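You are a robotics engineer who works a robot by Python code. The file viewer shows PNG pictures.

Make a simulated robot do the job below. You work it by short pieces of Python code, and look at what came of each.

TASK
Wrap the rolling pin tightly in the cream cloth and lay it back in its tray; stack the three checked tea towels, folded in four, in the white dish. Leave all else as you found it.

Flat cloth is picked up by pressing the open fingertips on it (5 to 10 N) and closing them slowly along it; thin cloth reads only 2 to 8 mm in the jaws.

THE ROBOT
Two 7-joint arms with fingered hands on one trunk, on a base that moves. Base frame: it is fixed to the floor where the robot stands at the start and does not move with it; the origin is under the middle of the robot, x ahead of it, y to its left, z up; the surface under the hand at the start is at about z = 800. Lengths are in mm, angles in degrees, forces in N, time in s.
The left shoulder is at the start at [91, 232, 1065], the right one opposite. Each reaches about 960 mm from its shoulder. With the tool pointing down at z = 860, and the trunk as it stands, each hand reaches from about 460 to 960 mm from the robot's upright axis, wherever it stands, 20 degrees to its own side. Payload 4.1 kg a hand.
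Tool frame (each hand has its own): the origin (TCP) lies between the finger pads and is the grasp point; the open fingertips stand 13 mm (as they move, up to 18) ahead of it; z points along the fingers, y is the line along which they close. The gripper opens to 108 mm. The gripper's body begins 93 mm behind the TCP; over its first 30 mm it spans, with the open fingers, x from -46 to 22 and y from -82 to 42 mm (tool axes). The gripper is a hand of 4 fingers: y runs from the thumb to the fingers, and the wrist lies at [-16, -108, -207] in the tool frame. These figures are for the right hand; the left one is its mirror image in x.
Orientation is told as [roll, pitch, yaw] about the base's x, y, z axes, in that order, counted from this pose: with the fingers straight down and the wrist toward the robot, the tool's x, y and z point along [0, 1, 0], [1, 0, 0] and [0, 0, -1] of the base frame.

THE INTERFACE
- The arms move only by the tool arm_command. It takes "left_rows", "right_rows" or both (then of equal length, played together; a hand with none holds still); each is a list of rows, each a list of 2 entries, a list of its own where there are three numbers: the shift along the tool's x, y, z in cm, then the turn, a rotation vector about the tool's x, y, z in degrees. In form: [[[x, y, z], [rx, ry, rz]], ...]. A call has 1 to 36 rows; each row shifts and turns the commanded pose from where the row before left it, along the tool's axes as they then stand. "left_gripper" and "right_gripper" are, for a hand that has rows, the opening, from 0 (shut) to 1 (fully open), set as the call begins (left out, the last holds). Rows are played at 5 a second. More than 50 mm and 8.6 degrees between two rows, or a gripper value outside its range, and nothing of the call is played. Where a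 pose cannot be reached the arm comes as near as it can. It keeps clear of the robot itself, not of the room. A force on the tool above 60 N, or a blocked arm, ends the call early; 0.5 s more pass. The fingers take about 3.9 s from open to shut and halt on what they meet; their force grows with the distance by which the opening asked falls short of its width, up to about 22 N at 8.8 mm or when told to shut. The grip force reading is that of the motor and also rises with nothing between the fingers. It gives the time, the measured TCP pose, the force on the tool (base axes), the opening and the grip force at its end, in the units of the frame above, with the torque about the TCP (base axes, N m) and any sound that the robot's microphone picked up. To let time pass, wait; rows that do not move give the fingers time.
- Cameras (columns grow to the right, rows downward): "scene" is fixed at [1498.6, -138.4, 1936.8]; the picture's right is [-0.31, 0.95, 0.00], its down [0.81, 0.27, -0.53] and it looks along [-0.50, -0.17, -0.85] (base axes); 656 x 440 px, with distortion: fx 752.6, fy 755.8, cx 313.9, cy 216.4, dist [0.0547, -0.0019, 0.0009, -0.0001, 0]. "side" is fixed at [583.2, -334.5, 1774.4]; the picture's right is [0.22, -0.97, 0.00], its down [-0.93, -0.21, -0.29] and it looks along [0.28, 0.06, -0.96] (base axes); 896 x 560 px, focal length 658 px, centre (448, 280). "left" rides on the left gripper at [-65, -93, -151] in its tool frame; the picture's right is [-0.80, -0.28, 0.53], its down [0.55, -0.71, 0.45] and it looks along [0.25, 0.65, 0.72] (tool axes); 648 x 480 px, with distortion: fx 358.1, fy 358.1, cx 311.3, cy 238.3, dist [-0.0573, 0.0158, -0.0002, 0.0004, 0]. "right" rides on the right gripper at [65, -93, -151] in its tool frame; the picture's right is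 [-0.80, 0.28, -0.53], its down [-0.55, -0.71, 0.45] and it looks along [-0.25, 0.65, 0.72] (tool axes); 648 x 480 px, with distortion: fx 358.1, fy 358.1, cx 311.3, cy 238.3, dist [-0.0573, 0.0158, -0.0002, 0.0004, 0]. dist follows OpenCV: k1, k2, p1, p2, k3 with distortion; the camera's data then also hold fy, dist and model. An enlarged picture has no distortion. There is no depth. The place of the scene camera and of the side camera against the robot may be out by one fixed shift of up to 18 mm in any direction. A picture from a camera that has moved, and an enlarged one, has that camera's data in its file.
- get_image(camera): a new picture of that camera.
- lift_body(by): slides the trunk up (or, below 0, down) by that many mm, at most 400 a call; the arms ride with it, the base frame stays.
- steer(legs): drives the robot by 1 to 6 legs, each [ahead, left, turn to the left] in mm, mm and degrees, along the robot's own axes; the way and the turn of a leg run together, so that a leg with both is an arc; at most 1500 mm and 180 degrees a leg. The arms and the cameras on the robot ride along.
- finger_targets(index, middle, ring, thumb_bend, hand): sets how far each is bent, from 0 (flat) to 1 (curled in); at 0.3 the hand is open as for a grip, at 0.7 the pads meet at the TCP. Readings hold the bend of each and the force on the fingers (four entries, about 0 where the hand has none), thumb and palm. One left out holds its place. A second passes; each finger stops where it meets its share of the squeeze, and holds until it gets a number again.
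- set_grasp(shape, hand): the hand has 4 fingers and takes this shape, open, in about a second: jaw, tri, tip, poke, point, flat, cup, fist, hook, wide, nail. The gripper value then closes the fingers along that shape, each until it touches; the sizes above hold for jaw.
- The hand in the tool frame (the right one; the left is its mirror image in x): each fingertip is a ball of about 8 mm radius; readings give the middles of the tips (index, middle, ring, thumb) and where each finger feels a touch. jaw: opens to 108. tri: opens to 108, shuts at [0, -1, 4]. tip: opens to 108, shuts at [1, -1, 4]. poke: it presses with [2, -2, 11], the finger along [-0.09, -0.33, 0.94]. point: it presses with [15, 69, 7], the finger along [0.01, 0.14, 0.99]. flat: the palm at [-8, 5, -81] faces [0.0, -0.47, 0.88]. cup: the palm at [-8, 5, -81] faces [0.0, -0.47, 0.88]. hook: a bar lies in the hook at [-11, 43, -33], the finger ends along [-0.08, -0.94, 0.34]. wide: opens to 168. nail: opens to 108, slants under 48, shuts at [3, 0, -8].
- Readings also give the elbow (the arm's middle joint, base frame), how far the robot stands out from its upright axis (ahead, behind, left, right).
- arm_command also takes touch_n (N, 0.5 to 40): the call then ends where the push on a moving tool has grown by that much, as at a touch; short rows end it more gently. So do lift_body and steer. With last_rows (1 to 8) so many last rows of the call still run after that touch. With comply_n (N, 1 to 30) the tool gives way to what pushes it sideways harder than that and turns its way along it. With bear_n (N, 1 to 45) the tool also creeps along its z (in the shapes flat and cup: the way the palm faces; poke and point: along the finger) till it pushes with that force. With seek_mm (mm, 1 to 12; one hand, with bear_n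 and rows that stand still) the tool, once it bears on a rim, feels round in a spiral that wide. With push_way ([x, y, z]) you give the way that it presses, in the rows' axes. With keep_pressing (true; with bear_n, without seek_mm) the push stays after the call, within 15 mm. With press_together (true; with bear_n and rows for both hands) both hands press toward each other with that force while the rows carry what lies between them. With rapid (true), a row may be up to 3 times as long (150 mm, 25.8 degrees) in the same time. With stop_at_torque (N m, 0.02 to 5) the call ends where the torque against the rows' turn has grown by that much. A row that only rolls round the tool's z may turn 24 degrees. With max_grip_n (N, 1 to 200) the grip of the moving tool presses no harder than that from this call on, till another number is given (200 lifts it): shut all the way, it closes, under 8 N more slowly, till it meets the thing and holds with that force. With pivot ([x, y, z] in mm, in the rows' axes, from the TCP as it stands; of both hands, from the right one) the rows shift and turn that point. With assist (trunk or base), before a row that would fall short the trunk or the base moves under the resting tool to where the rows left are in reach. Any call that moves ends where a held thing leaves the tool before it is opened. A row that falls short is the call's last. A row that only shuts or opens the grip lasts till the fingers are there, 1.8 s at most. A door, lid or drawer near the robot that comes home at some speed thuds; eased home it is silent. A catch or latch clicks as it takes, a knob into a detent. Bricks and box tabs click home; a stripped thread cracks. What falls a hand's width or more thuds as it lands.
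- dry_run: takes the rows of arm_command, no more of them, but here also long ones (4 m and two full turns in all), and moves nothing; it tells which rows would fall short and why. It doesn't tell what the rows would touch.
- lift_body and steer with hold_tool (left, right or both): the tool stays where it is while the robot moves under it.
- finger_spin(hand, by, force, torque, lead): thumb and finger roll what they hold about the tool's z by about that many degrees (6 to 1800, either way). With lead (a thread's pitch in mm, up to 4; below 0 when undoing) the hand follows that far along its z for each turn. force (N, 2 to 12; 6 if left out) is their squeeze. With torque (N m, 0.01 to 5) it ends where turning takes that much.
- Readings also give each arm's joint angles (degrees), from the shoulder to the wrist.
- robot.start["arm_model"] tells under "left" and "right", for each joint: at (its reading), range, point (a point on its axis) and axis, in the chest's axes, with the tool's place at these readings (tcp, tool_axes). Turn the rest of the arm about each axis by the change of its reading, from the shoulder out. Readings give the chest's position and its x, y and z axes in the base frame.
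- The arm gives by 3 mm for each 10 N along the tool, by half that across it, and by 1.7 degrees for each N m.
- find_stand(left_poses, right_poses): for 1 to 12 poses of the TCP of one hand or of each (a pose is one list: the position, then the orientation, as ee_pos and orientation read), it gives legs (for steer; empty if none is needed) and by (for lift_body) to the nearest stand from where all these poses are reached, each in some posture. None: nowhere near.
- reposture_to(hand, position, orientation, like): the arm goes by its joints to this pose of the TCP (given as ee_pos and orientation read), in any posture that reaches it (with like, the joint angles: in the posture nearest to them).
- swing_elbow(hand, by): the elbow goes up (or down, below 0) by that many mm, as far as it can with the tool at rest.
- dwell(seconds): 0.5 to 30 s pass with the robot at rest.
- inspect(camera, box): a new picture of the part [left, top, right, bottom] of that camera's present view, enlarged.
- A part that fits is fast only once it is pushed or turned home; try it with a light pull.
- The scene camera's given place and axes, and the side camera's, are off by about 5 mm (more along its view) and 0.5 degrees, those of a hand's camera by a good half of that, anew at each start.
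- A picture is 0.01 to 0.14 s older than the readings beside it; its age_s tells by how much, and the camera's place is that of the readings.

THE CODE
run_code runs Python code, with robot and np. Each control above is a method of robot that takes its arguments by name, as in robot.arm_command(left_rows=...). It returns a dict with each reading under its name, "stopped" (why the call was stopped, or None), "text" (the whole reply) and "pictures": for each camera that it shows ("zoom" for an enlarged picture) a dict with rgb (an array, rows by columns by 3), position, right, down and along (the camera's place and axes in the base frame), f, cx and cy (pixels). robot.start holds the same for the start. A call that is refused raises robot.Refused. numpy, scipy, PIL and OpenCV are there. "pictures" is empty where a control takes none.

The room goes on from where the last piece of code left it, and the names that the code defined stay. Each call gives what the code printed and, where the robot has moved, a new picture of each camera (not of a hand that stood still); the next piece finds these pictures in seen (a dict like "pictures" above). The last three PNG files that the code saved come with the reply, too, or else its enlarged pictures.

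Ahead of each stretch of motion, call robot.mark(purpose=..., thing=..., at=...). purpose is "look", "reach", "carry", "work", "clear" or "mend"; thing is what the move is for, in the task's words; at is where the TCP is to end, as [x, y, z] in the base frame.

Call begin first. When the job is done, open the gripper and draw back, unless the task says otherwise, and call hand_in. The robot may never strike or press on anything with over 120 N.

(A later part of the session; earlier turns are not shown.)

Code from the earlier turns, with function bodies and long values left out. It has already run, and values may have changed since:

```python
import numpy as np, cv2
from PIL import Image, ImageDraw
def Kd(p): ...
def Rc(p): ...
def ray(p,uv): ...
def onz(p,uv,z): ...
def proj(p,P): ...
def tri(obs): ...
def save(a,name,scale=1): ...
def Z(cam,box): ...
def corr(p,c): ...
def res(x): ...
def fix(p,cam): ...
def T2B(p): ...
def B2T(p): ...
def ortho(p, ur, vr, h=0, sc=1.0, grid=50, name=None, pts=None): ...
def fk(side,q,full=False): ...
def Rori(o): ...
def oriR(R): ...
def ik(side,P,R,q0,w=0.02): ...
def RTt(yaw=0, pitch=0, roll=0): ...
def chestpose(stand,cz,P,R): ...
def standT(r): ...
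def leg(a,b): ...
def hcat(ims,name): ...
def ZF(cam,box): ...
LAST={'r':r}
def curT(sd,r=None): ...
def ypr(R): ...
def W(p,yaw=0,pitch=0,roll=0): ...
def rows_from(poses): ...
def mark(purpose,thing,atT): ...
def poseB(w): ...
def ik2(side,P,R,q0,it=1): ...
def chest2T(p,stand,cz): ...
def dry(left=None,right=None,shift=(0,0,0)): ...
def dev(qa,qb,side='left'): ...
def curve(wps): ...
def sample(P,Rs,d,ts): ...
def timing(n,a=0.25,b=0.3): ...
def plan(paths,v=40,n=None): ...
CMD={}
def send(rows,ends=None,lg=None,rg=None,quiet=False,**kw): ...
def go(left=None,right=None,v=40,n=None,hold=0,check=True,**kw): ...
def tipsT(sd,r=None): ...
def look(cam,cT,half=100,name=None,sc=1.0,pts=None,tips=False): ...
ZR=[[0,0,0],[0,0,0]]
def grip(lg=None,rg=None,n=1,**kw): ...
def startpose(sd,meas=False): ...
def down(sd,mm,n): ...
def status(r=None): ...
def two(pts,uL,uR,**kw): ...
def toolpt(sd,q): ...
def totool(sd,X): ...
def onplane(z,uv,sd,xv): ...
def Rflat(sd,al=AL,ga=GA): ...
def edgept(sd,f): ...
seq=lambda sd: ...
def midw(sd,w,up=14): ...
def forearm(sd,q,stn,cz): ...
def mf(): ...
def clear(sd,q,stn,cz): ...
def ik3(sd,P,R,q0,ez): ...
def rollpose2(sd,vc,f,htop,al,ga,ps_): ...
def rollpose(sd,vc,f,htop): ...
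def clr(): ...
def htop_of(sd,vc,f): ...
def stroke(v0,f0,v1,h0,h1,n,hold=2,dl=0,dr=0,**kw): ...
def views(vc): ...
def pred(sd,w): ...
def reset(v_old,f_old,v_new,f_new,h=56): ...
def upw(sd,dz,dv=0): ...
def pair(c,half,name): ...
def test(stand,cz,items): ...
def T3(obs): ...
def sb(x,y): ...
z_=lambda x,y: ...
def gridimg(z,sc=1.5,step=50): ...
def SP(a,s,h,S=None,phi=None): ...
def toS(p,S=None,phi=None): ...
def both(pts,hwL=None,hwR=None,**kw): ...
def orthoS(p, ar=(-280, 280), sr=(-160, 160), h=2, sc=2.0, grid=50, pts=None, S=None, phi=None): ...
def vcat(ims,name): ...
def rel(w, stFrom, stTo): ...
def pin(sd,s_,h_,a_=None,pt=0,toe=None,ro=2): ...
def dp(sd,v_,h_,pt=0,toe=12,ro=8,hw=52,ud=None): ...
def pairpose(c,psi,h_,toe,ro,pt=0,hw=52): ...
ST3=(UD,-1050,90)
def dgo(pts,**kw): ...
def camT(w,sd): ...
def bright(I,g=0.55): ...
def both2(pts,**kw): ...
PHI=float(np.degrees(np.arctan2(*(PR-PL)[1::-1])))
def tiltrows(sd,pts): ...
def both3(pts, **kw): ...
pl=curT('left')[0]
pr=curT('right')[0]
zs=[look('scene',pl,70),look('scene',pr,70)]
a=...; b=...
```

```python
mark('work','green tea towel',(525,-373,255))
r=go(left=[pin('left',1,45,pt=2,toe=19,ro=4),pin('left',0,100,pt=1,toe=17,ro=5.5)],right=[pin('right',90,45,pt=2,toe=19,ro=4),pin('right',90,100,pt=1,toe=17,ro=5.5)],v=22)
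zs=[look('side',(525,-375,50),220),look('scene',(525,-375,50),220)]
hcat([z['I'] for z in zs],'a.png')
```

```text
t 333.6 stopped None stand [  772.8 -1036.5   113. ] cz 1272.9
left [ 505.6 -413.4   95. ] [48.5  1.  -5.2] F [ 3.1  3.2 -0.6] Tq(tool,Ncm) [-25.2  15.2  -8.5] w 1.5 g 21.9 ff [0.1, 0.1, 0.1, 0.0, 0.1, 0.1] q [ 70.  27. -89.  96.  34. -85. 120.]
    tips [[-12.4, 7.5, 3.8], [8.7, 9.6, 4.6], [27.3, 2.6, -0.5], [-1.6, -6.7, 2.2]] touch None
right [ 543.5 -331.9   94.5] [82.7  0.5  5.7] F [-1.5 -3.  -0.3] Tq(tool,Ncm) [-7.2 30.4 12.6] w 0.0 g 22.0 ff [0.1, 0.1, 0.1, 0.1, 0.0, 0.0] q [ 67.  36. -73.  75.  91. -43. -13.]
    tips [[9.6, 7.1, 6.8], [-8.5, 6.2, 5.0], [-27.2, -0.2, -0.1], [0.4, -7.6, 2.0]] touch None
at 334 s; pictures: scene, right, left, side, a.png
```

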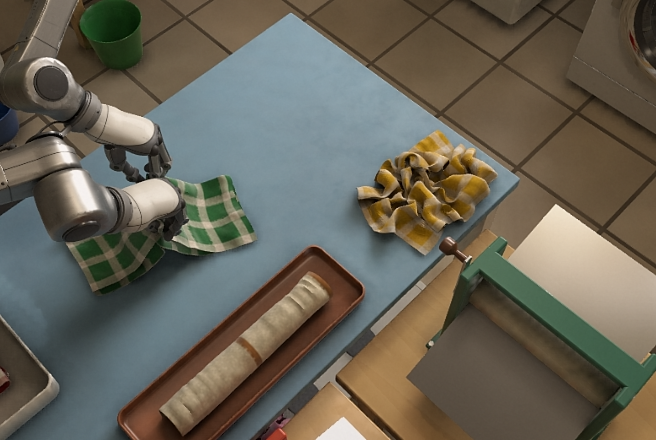

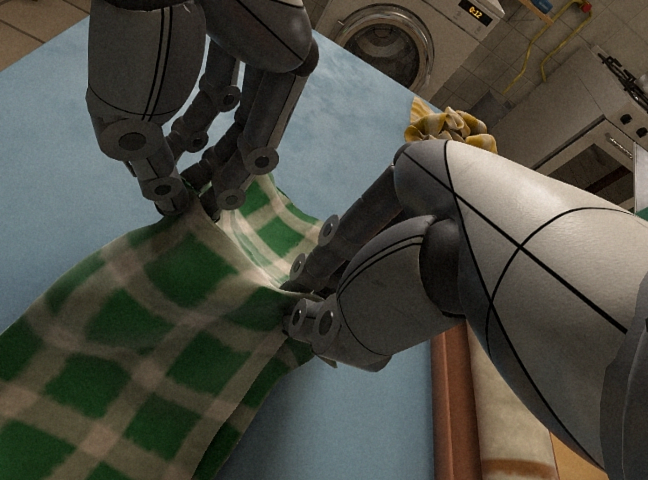

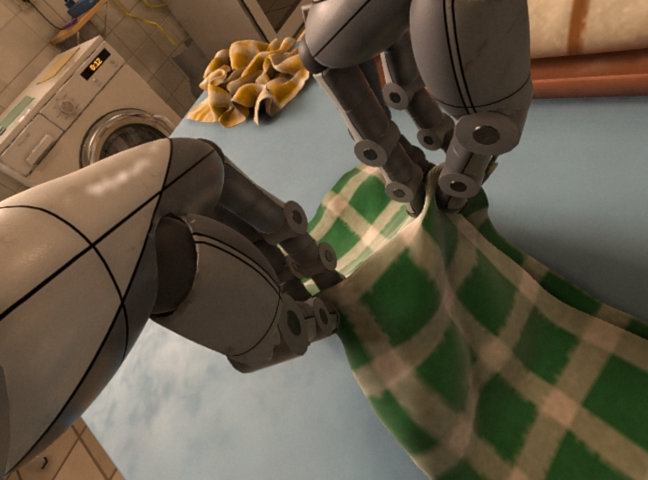

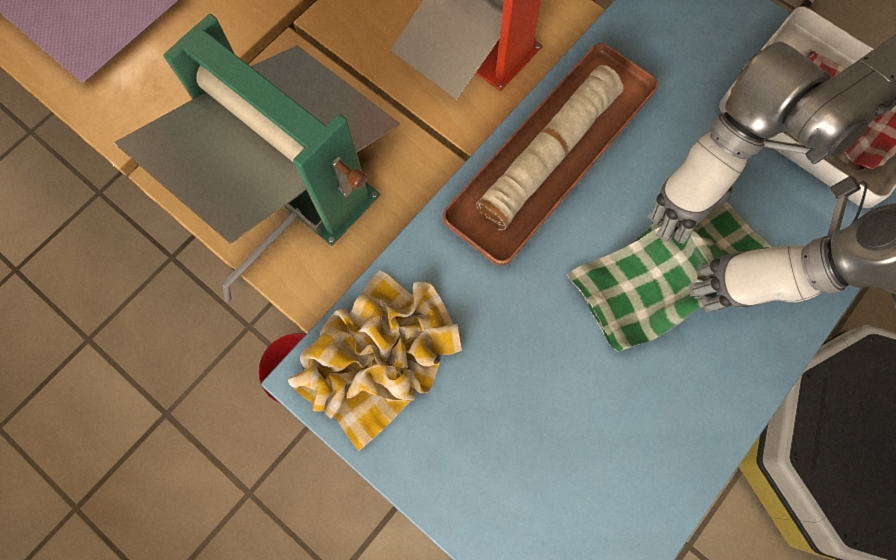

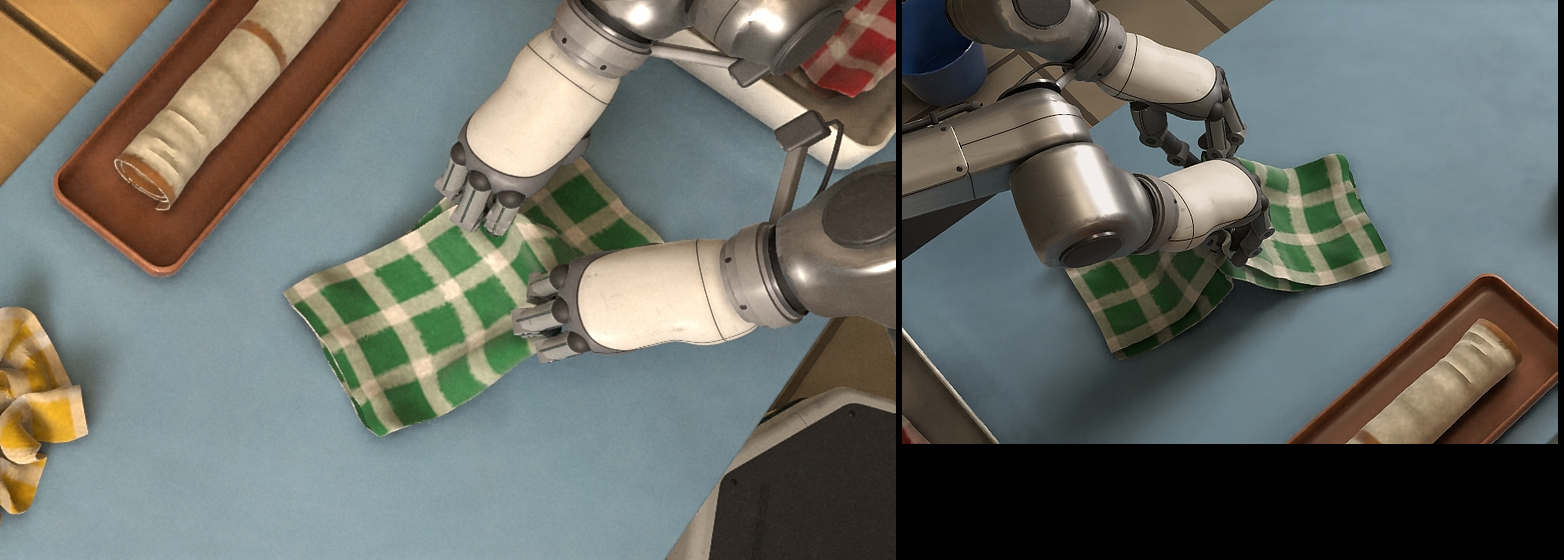

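```python
pl=curT('left')[0]; pr=curT('right')[0]
zs=[look('scene',pr-np.array([0,0,30]),90),look('left',pr-np.array([0,0,20]),70)]
hcat([bright(z['I'],0.65) for z in zs],'a.png')
```

```text
at 334 s; pictures: a.png
```

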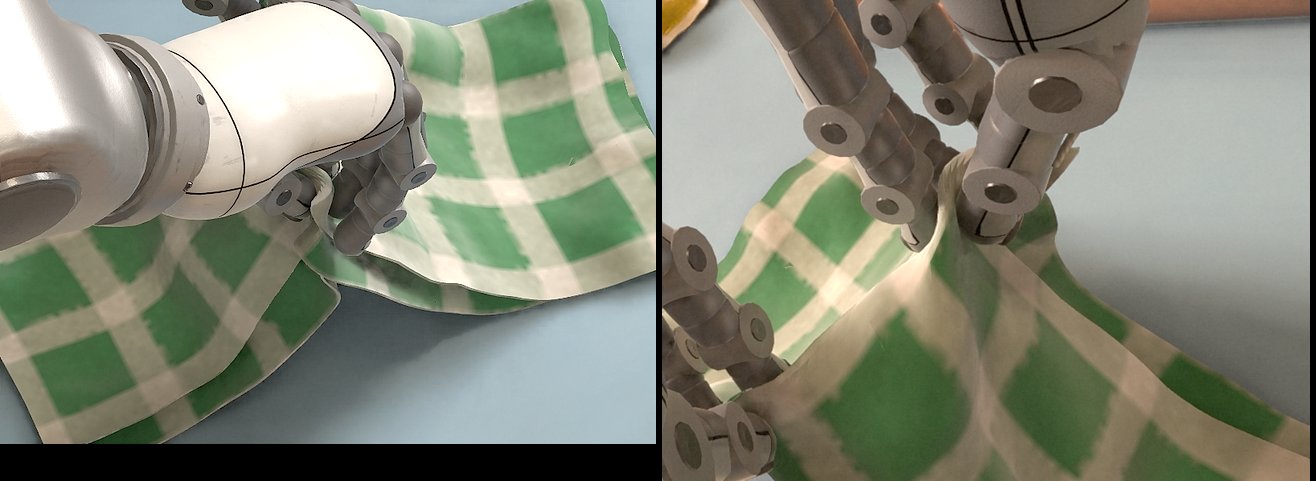

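```python
r=go(left=[pin('left',0,170,pt=0.5,toe=15.5,ro=7.5),pin('left',-0.5,262,pt=0,toe=14,ro=9)],right=[pin('right',90,170,pt=0.5,toe=15.5,ro=7.5),pin('right',90.5,262,pt=0,toe=14,ro=9)],v=26)
zs=[look('side',(525,-375,150),200),look('scene',(525,-375,150),200)]
hcat([z['I'] for z in zs],'a.png')
```

```text
t 336.7 stopped None stand [  772.8 -1036.5   113. ] cz 1268.0
left [ 504.6 -414.9  262.6] [51.9 -0.2 -9.1] F [ 1.2  4.7 -2.1] Tq(tool,Ncm) [-10.5   3.9  15.8] w 0.0 g 22.0 ff [0.0, 0.0, 0.0, 0.0, 0.0, 0.0] q [ 81.  34. -77. 108.  49. -96. 121.]
    tips [[-14.0, 6.4, 3.1], [8.6, 9.4, 5.1], [27.2, -0.5, 0.3], [-1.6, -6.7, 2.2]] touch None
right [ 543.3 -332.1  262.2] [79.6 -0.   8.8] F [-1.6 -3.8 -0.6] Tq(tool,Ncm) [-3.7 34.  11.6] w 0.0 g 22.6 ff [0.0, 0.0, 0.0, 0.0, 0.0, 0.0] q [ 79.  44. -68.  83.  98. -54.  -3.]
    tips [[9.6, 7.1, 6.8], [-9.5, 5.7, 4.7], [-27.2, -0.2, -0.1], [0.4, -7.6, 2.0]] touch None
at 337 s; pictures: scene, right, left, side, a.png
```

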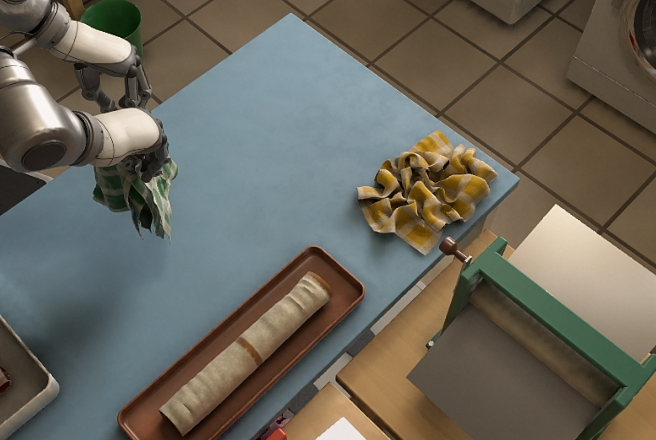

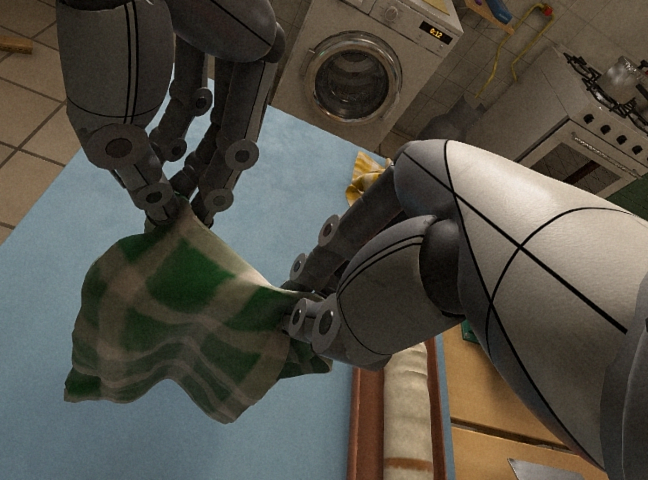

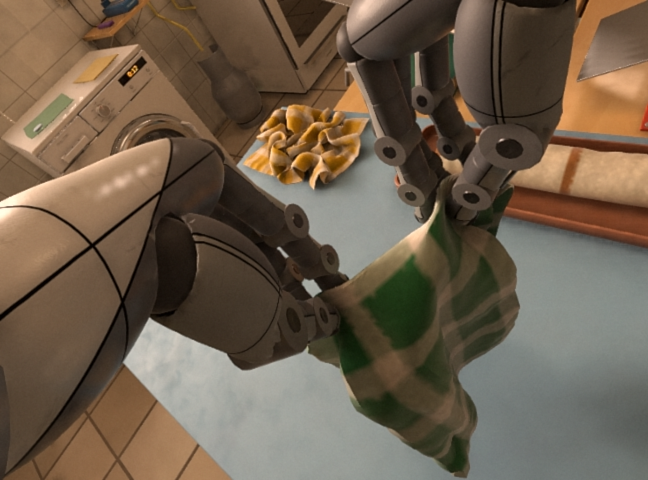

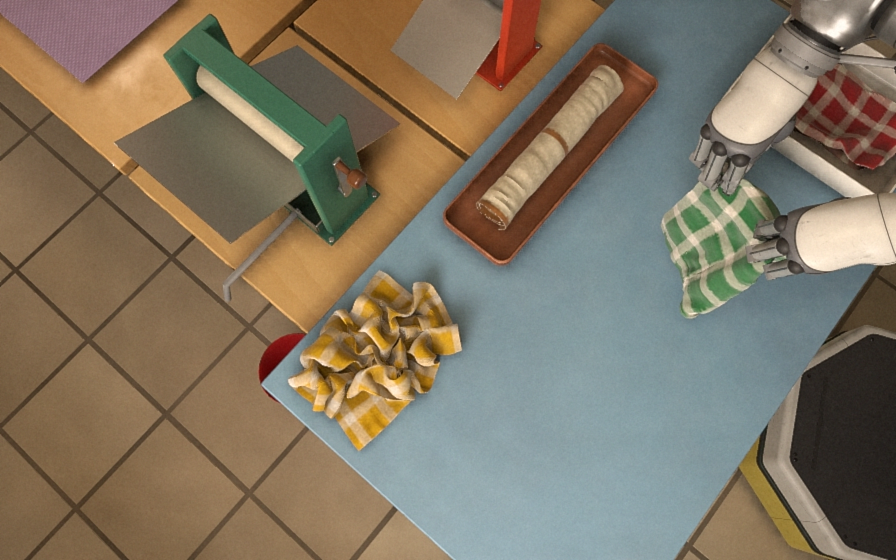

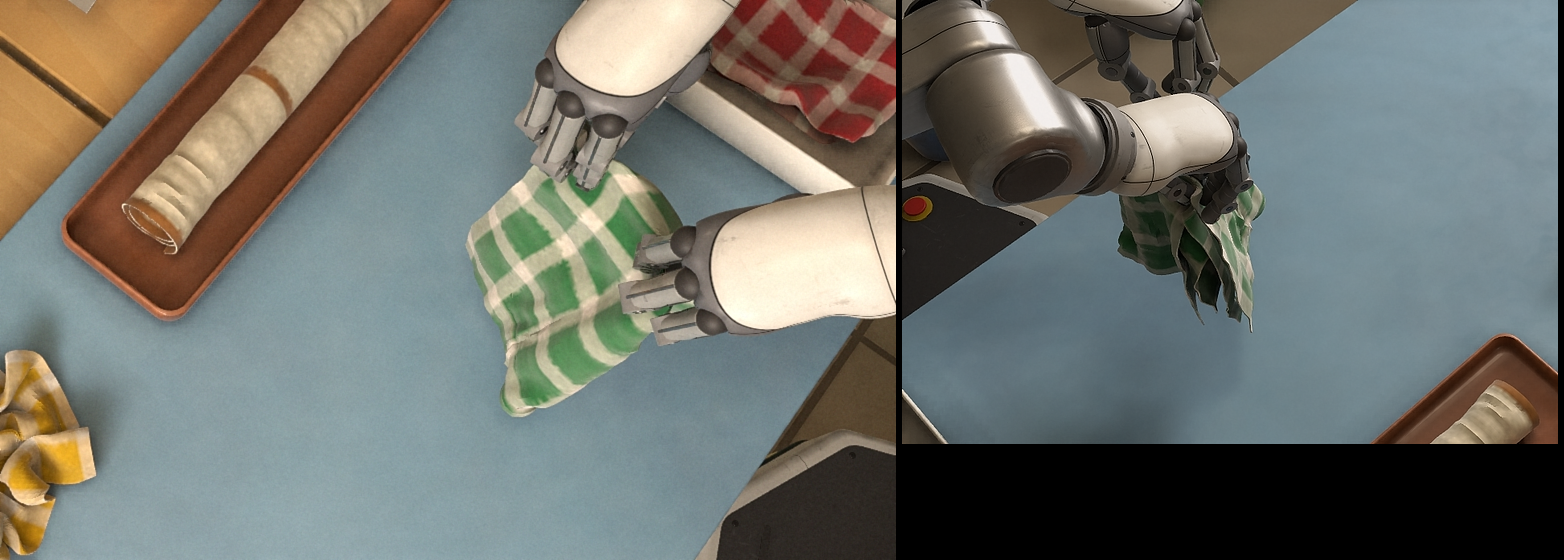

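```python
cur=tuple(standT(LAST['r'])); print(cur)
HWG=45.5
tg={sd:rel(dp(sd,-310,285,0,toe=14,ro=9,hw=HWG),ST3,cur) for sd in('left','right')}
c1=(tg['left'][0]+tg['right'][0])[:2]/2; d=tg['right'][0]-tg['left'][0]; psi1=np.degrees(np.arctan2(d[1],d[0]))
c0=(curT('left')[0]+curT('right')[0])[:2]/2; psi0=90+PHI
print(c0,psi0,c1,psi1)
ws=[pairpose(c0+(c1-c0)*f,psi0+(psi1-psi0)*f,262+23*min(1,f*2),14,9,0,HWG) for f in np.linspace(0.2,1,5)]
paths={sd:[startpose(sd)]+[w[sd] for w in ws] for sd in('left','right')}
rows,out=plan(paths,22,None); print(len(rows['left']))
print(robot.dry_run(left_rows=rows['left'],right_rows=rows['right'])['text'])
print(leg(cur,ST3))
```

```text
(np.float64(772.8134999950247), np.float64(-1036.4784726300109), np.float64(113.0))
[ 523.9 -373.5] 65.57552502639717 [ 487.4 -353.7] 22.999999999999993
12
every row is in reach
left fingertips at the last pose, as now bent (base frame): [[902.0, -568.0, 1084.0], [881.0, -558.0, 1079.0], [861.0, -561.0, 1081.0], [885.0, -576.0, 1084.0]]
right fingertips at the last pose, as now bent (base frame): [[967.0, -568.0, 1082.0], [985.0, -566.0, 1080.0], [1005.0, -568.0, 1082.0], [978.0, -580.0, 1084.0]]
[-42.3, -139.5, -23.0]
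at 339 s; pictures: scene, side
```

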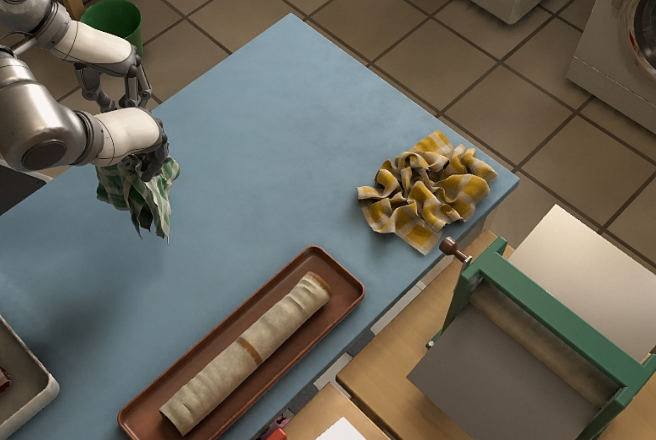

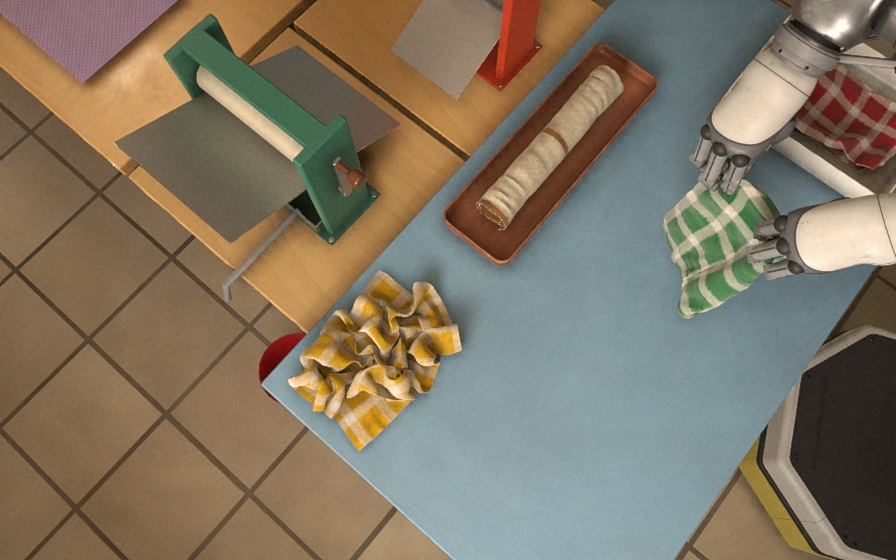

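```python
mark('carry','green tea towel',(921,-310,285))
r=go(left=[w['left'] for w in ws],right=[w['right'] for w in ws],v=22,quiet=True)
r=robot.steer(legs=[leg(standT(LAST['r']),ST3)]); LAST['r']=r; CMD.clear(); status()
zs=[ZF('side',[660,0,896,230]),ZF('scene',[0,200,240,440])]
hcat([Image.fromarray(z['rgb']) for z in zs],'a.png')
```

```text
t 344.1 stopped None stand [  917.  -1052.3    89.9] cz 1273.2
left [ 873.1 -310.7  284.4] [-13.8  -0.1  -8.9] F [ 3.   0.6 -0.7] Tq(tool,Ncm) [ 5.8  6.2 -6. ] w 0.0 g 21.9 ff [0.1, 0.0, 0.0, 0.1, 0.0, 0.1] q [ 80.  45. -75.  99.  59. -59.  68.]
    tips [[-14.0, 6.4, 3.1], [8.6, 9.4, 5.1], [27.2, -0.5, 0.3], [-1.6, -6.7, 2.2]] touch None
right [ 963.7 -309.   285.3] [14.3 -0.2  9.2] F [-1.3  0.6  0.2] Tq(tool,Ncm) [ 29.1  36.3 -20.7] w 0.0 g 22.2 ff [0.0, 0.0, 0.1, 0.0, 0.0, 0.0] q [ 81.  46. -76.  98.  60. -58.  67.]
    tips [[7.8, 6.8, 5.4], [-8.9, 7.2, 5.5], [-27.2, -0.2, -0.1], [0.7, -7.3, 3.3]] touch None
at 344 s; pictures: scene, right, left, side, a.png
```

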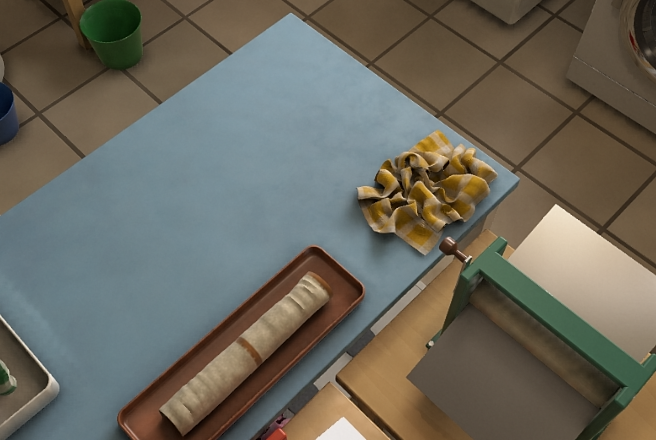

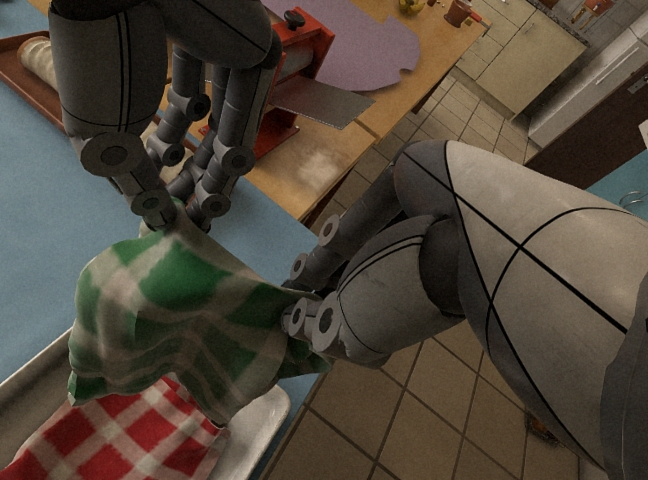

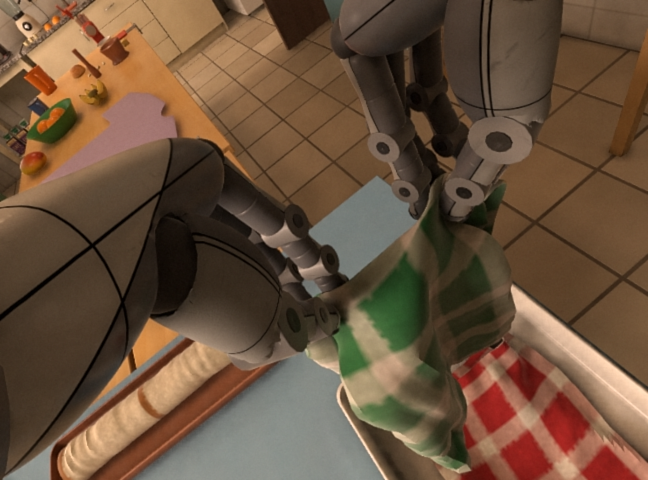

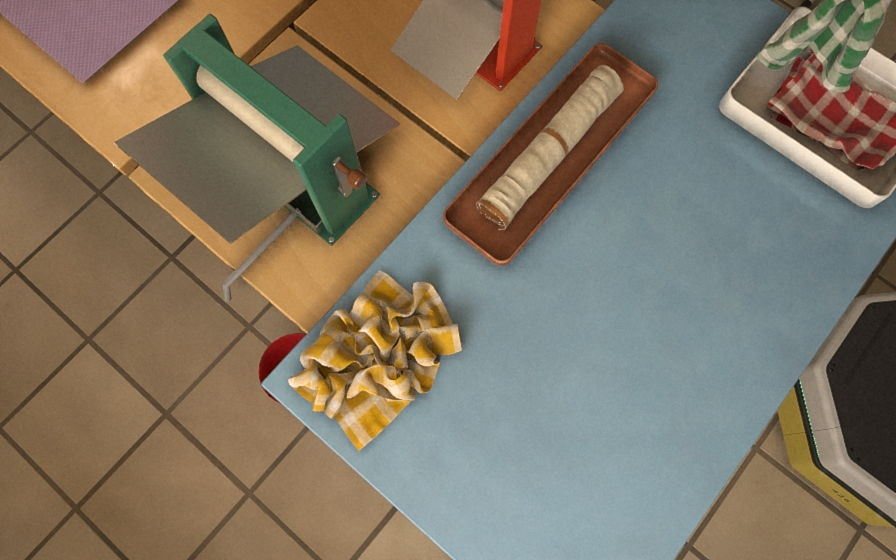

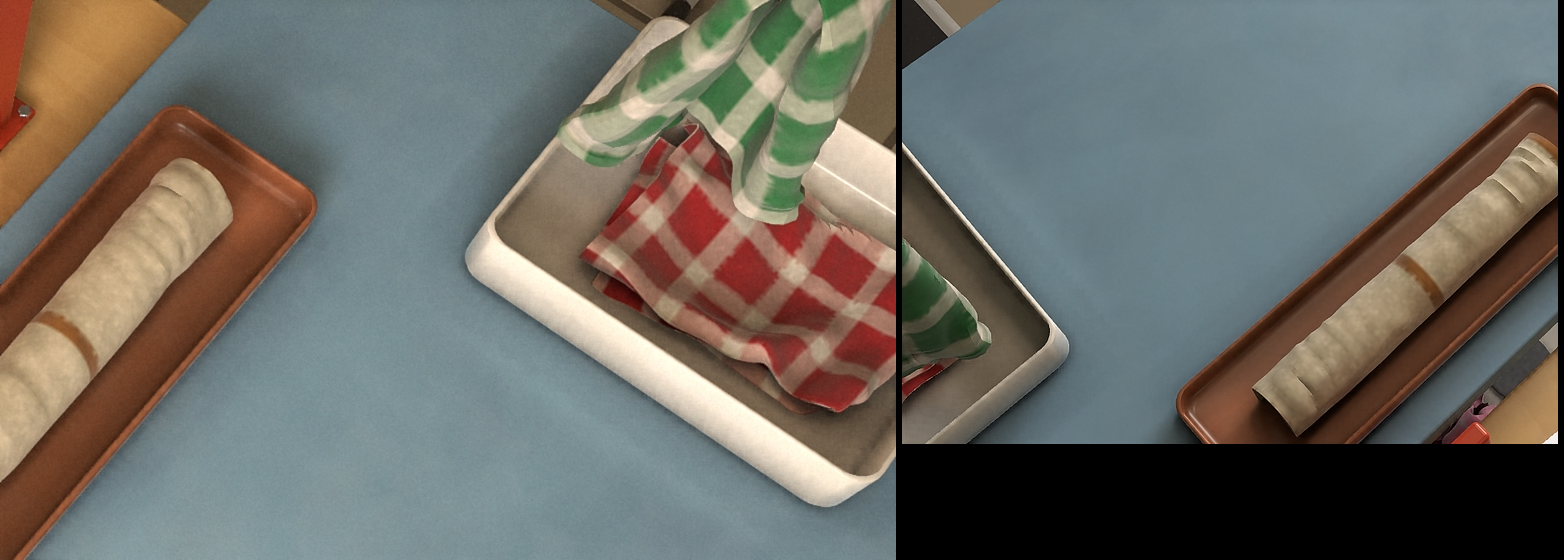

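```python
pL=robot.get_image(camera='left')['pictures']['left']; pR=robot.get_image(camera='right')['pictures']['right']
zS=ZF('side',[730,0,896,130]); zC=ZF('scene',[0,330,90,440])
hcat([gridimg(zS,1),gridimg(zC,1)],'a.png')
zl=ZF('left',[300,220,600,480]); zr=ZF('right',[30,240,340,480])
hcat([bright(gridimg(zl,1),0.7),bright(gridimg(zr,1),0.7)],'b.png')
```

```text
at 347 s; pictures: a.png, b.png
```

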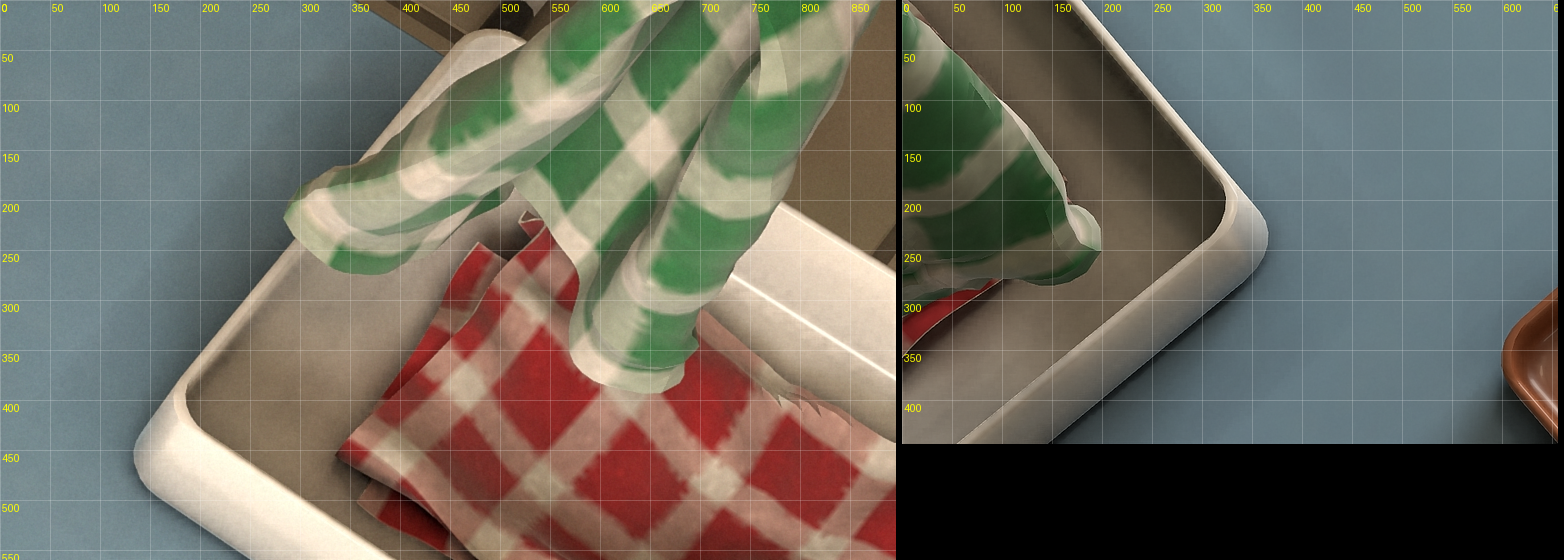

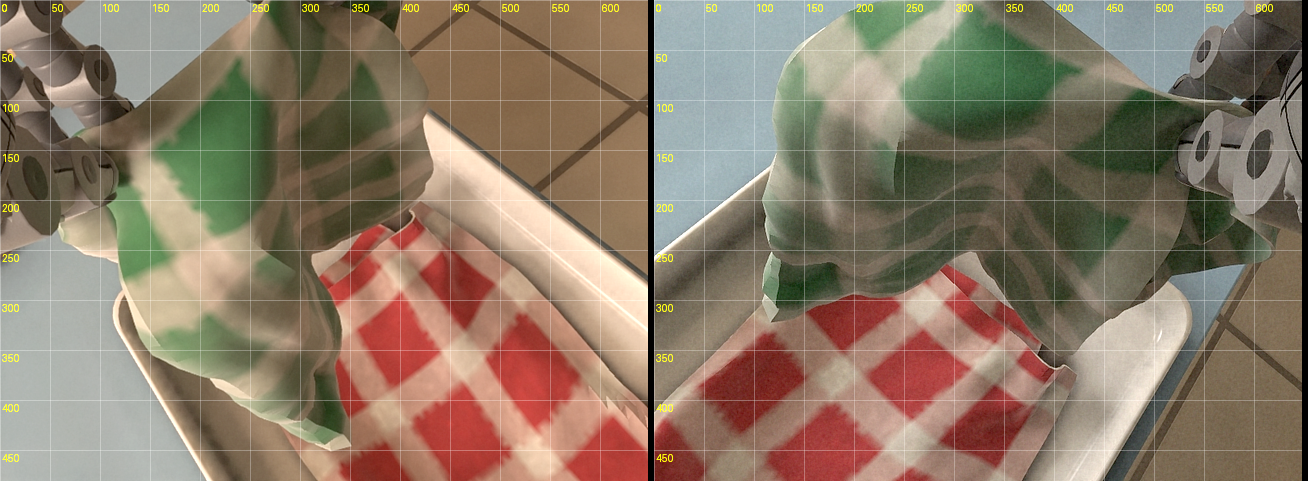

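```python
print('far-left',T3([(zS,(285,216)),(zC,(198,250))]))
print('far-left b',T3([(zS,(370,274)),(zC,(170,205))]))
print('near-left',T3([(zl,(348,447)),(zr,(116,321))]))
print('near-left +side',T3([(zl,(348,447)),(zr,(116,321)),(zS,(683,380))]))
print('red corner far-right',T3([(zl,(412,212)),(zr,(402,365)),(zS,(522,215))]))
```

```text
far-left (array([ 855.1, -251.9,  105.3]), [0.1, 0.1])
far-left b (array([ 856.5, -283.2,   96.6]), [5.9, 5.9])
near-left (array([ 879.7, -394. ,  119.5]), [1.1, 1.1])
near-left +side (array([ 879. , -393.5,  113.8]), [1.0, 1.4, 0.4])
red corner far-right (array([ 988.9, -322. ,   22.4]), [2.6, 4.7, 4.0])
at 347 s; pictures: none, as the robot has not moved
```

```python
def dgo(pts,**kw):
    return go(left=[dp('left',*q,toe=14,ro=9,hw=HWG,ud=918.5) for q in pts],right=[dp('right',*q,toe=14,ro=9,hw=HWG,ud=918.5) for q in pts],**kw)
mark('carry','green tea towel',(918,-488,55))
r=dgo([(-250,268,7),(-195,245,13),(-178,225,15)],v=22)
zS=ZF('side',[690,0,896,160]); zC=ZF('scene',[0,290,140,440])
hcat([gridimg(zS,1),gridimg(zC,1)],'a.png')
```

```text
t 349.2 stopped None stand [  916.8 -1052.3    89.9] cz 1273.4
left [ 872.4 -178.1  225.2] [-14.   14.8  -9.1] F [ 2.2 -0.4  0.7] Tq(tool,Ncm) [-3.3 17.8 -9.4] w 0.0 g 21.5 ff [0.0, 0.1, 0.0, 0.1, 0.0, 0.0] q [ 74.  33. -76.  70.  45. -37.  61.]
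    tips [[-14.0, 6.4, 3.1], [9.2, 7.8, 5.2], [27.2, -0.5, 0.3], [-1.6, -6.7, 2.2]] touch None
right [ 962.9 -177.7  225.4] [14.  15.   8.8] F [0.4 0.6 1.2] Tq(tool,Ncm) [ 44.9  20.3 -25.3] w 0.0 g 22.4 ff [0.0, 0.0, 0.0, 0.0, 0.1, 0.1] q [ 74.  34. -76.  71.  44. -37.  62.]
    tips [[9.6, 6.8, 6.1], [-10.0, 6.3, 5.3], [-27.2, -0.2, -0.1], [0.7, -7.3, 3.3]] touch None
at 349 s; pictures: scene, right, left, side, a.png
```

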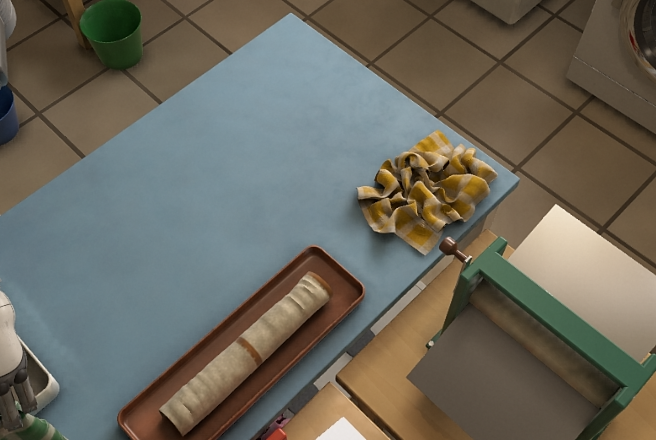

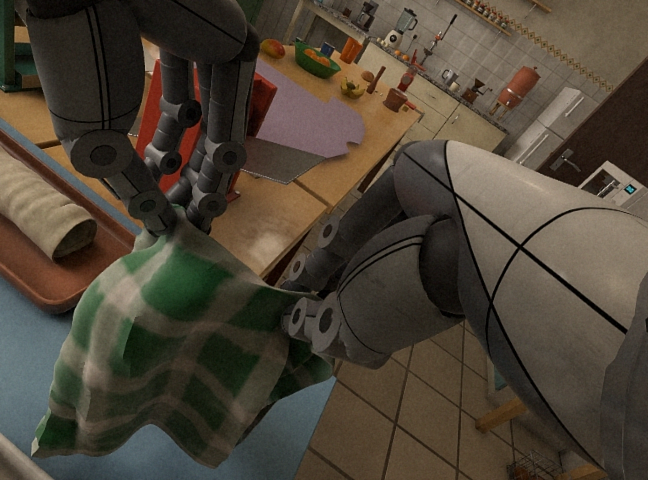

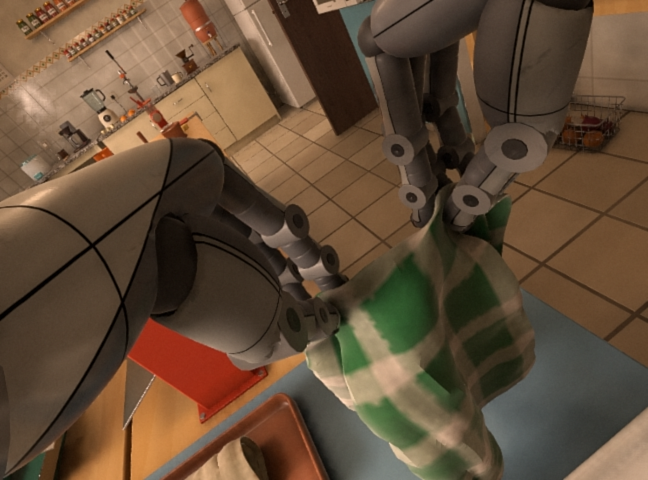

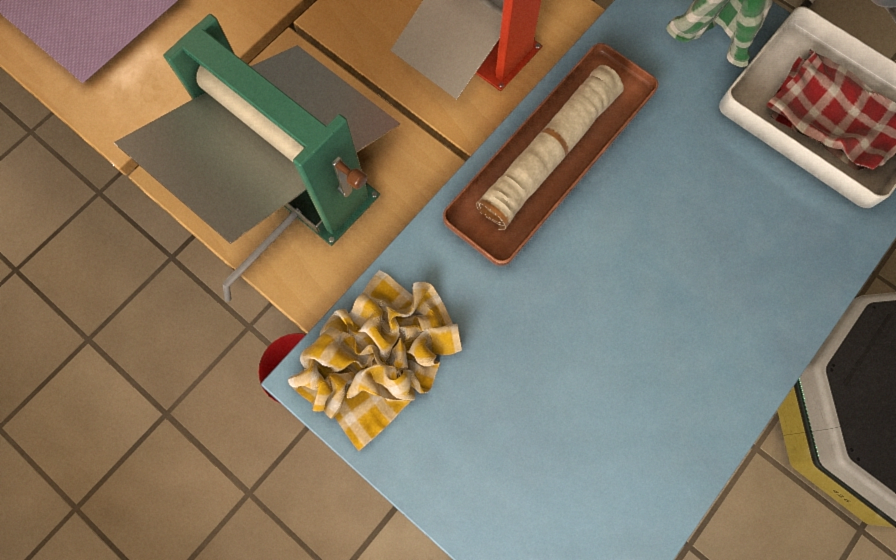

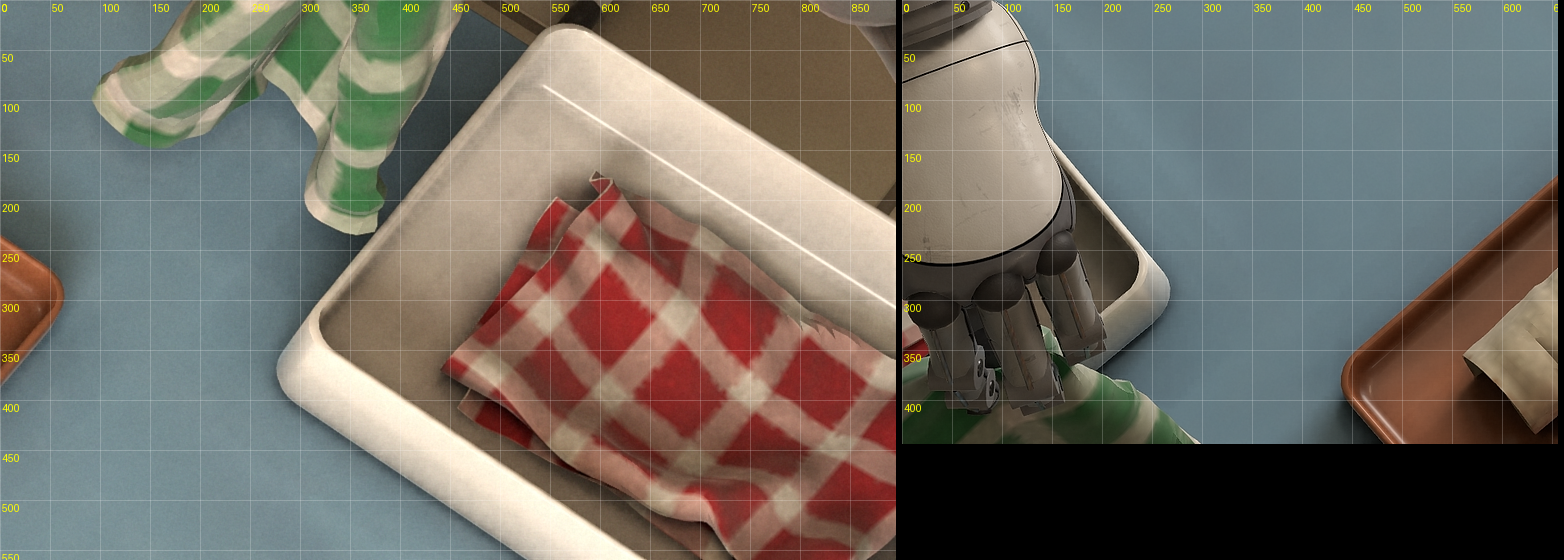

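```python
r=dgo([(-188,210,15),(-230,204,15),(-290,200,15),(-345,190,14),(-388,170,14)],v=20)
zS=ZF('side',[690,0,896,200])
hcat([gridimg(zS,1)],'a.png')
```

```text
t 354.4 stopped None stand [  916.8 -1052.3    89.9] cz 1272.5
left [ 874.5 -388.   169.3] [-14.1  14.4  -8.8] F [ 3.2  0.3 -0.3] Tq(tool,Ncm) [  4.9  24.3 -24.7] w 0.0 g 22.0 ff [0.0, 0.1, 0.0, 0.0, 0.0, 0.0] q [ 56.  45. -74. 113.  16. -59.  84.]
    tips [[-14.0, 6.4, 3.1], [9.2, 7.8, 5.2], [27.2, -0.5, 0.3], [-1.6, -6.7, 2.2]] touch None
right [ 965.7 -388.1  169.6] [14.  14.   9.3] F [-2.4  0.8  1.3] Tq(tool,Ncm) [ 46.4  26.6 -12.8] w 0.0 g 22.8 ff [0.0, 0.0, 0.0, 0.0, 0.0, 0.0] q [ 56.  46. -74. 114.  16. -58.  84.]
    tips [[9.6, 6.8, 6.1], [-10.0, 6.3, 5.3], [-27.2, -0.2, -0.1], [0.7, -7.3, 3.3]] touch None
at 354 s; pictures: scene, right, left, side, a.png
```

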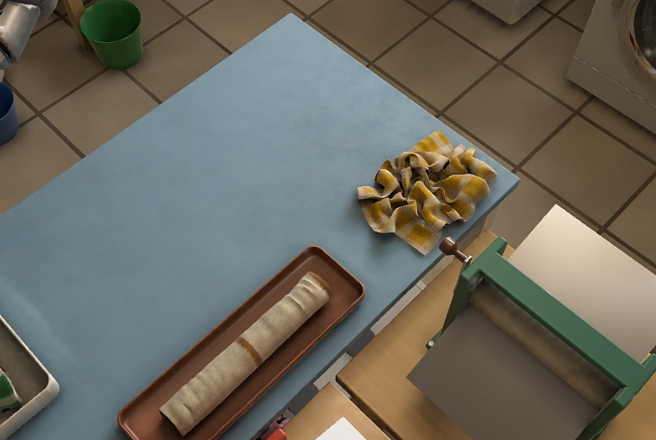

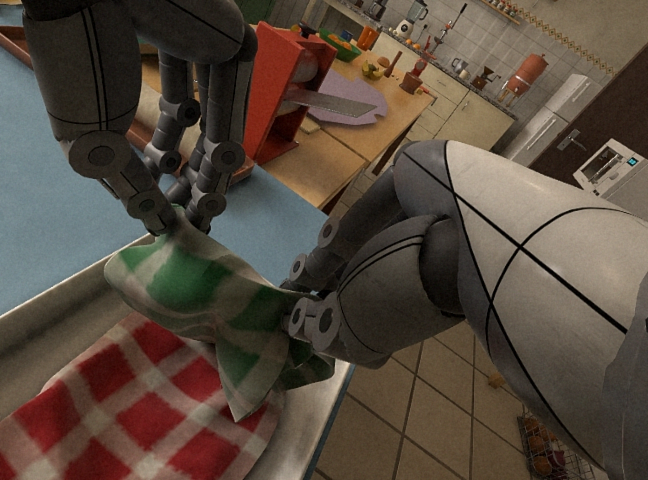

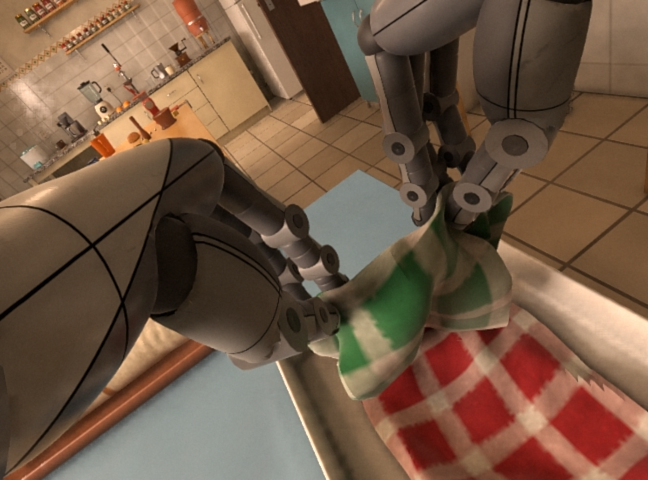

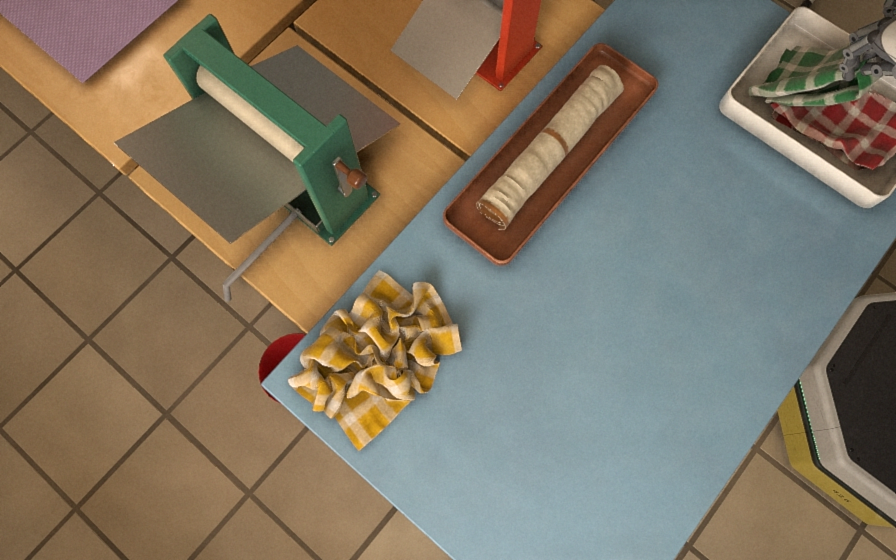

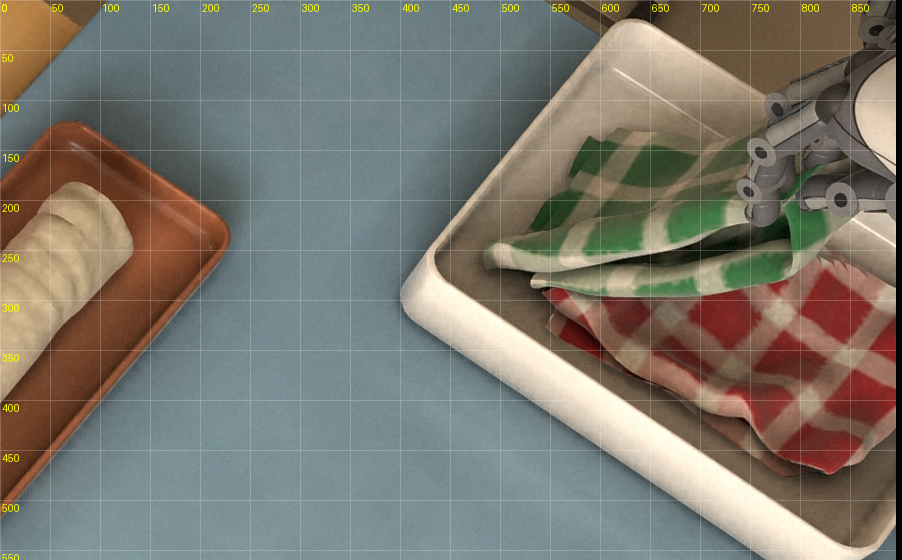

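```python
zl=ZF('left',[300,200,580,420]); zr=ZF('right',[80,230,360,450])
hcat([bright(gridimg(zl,1),0.65),bright(gridimg(zr,1),0.65)],'b.png')
zS2=ZF('side',[735,20,896,130]); zC=ZF('scene',[0,340,80,440])
hcat([bright(gridimg(zS2,1),0.8),bright(gridimg(zC,1),0.7)],'a.png')
```

```text
at 354 s; pictures: b.png, a.png
```

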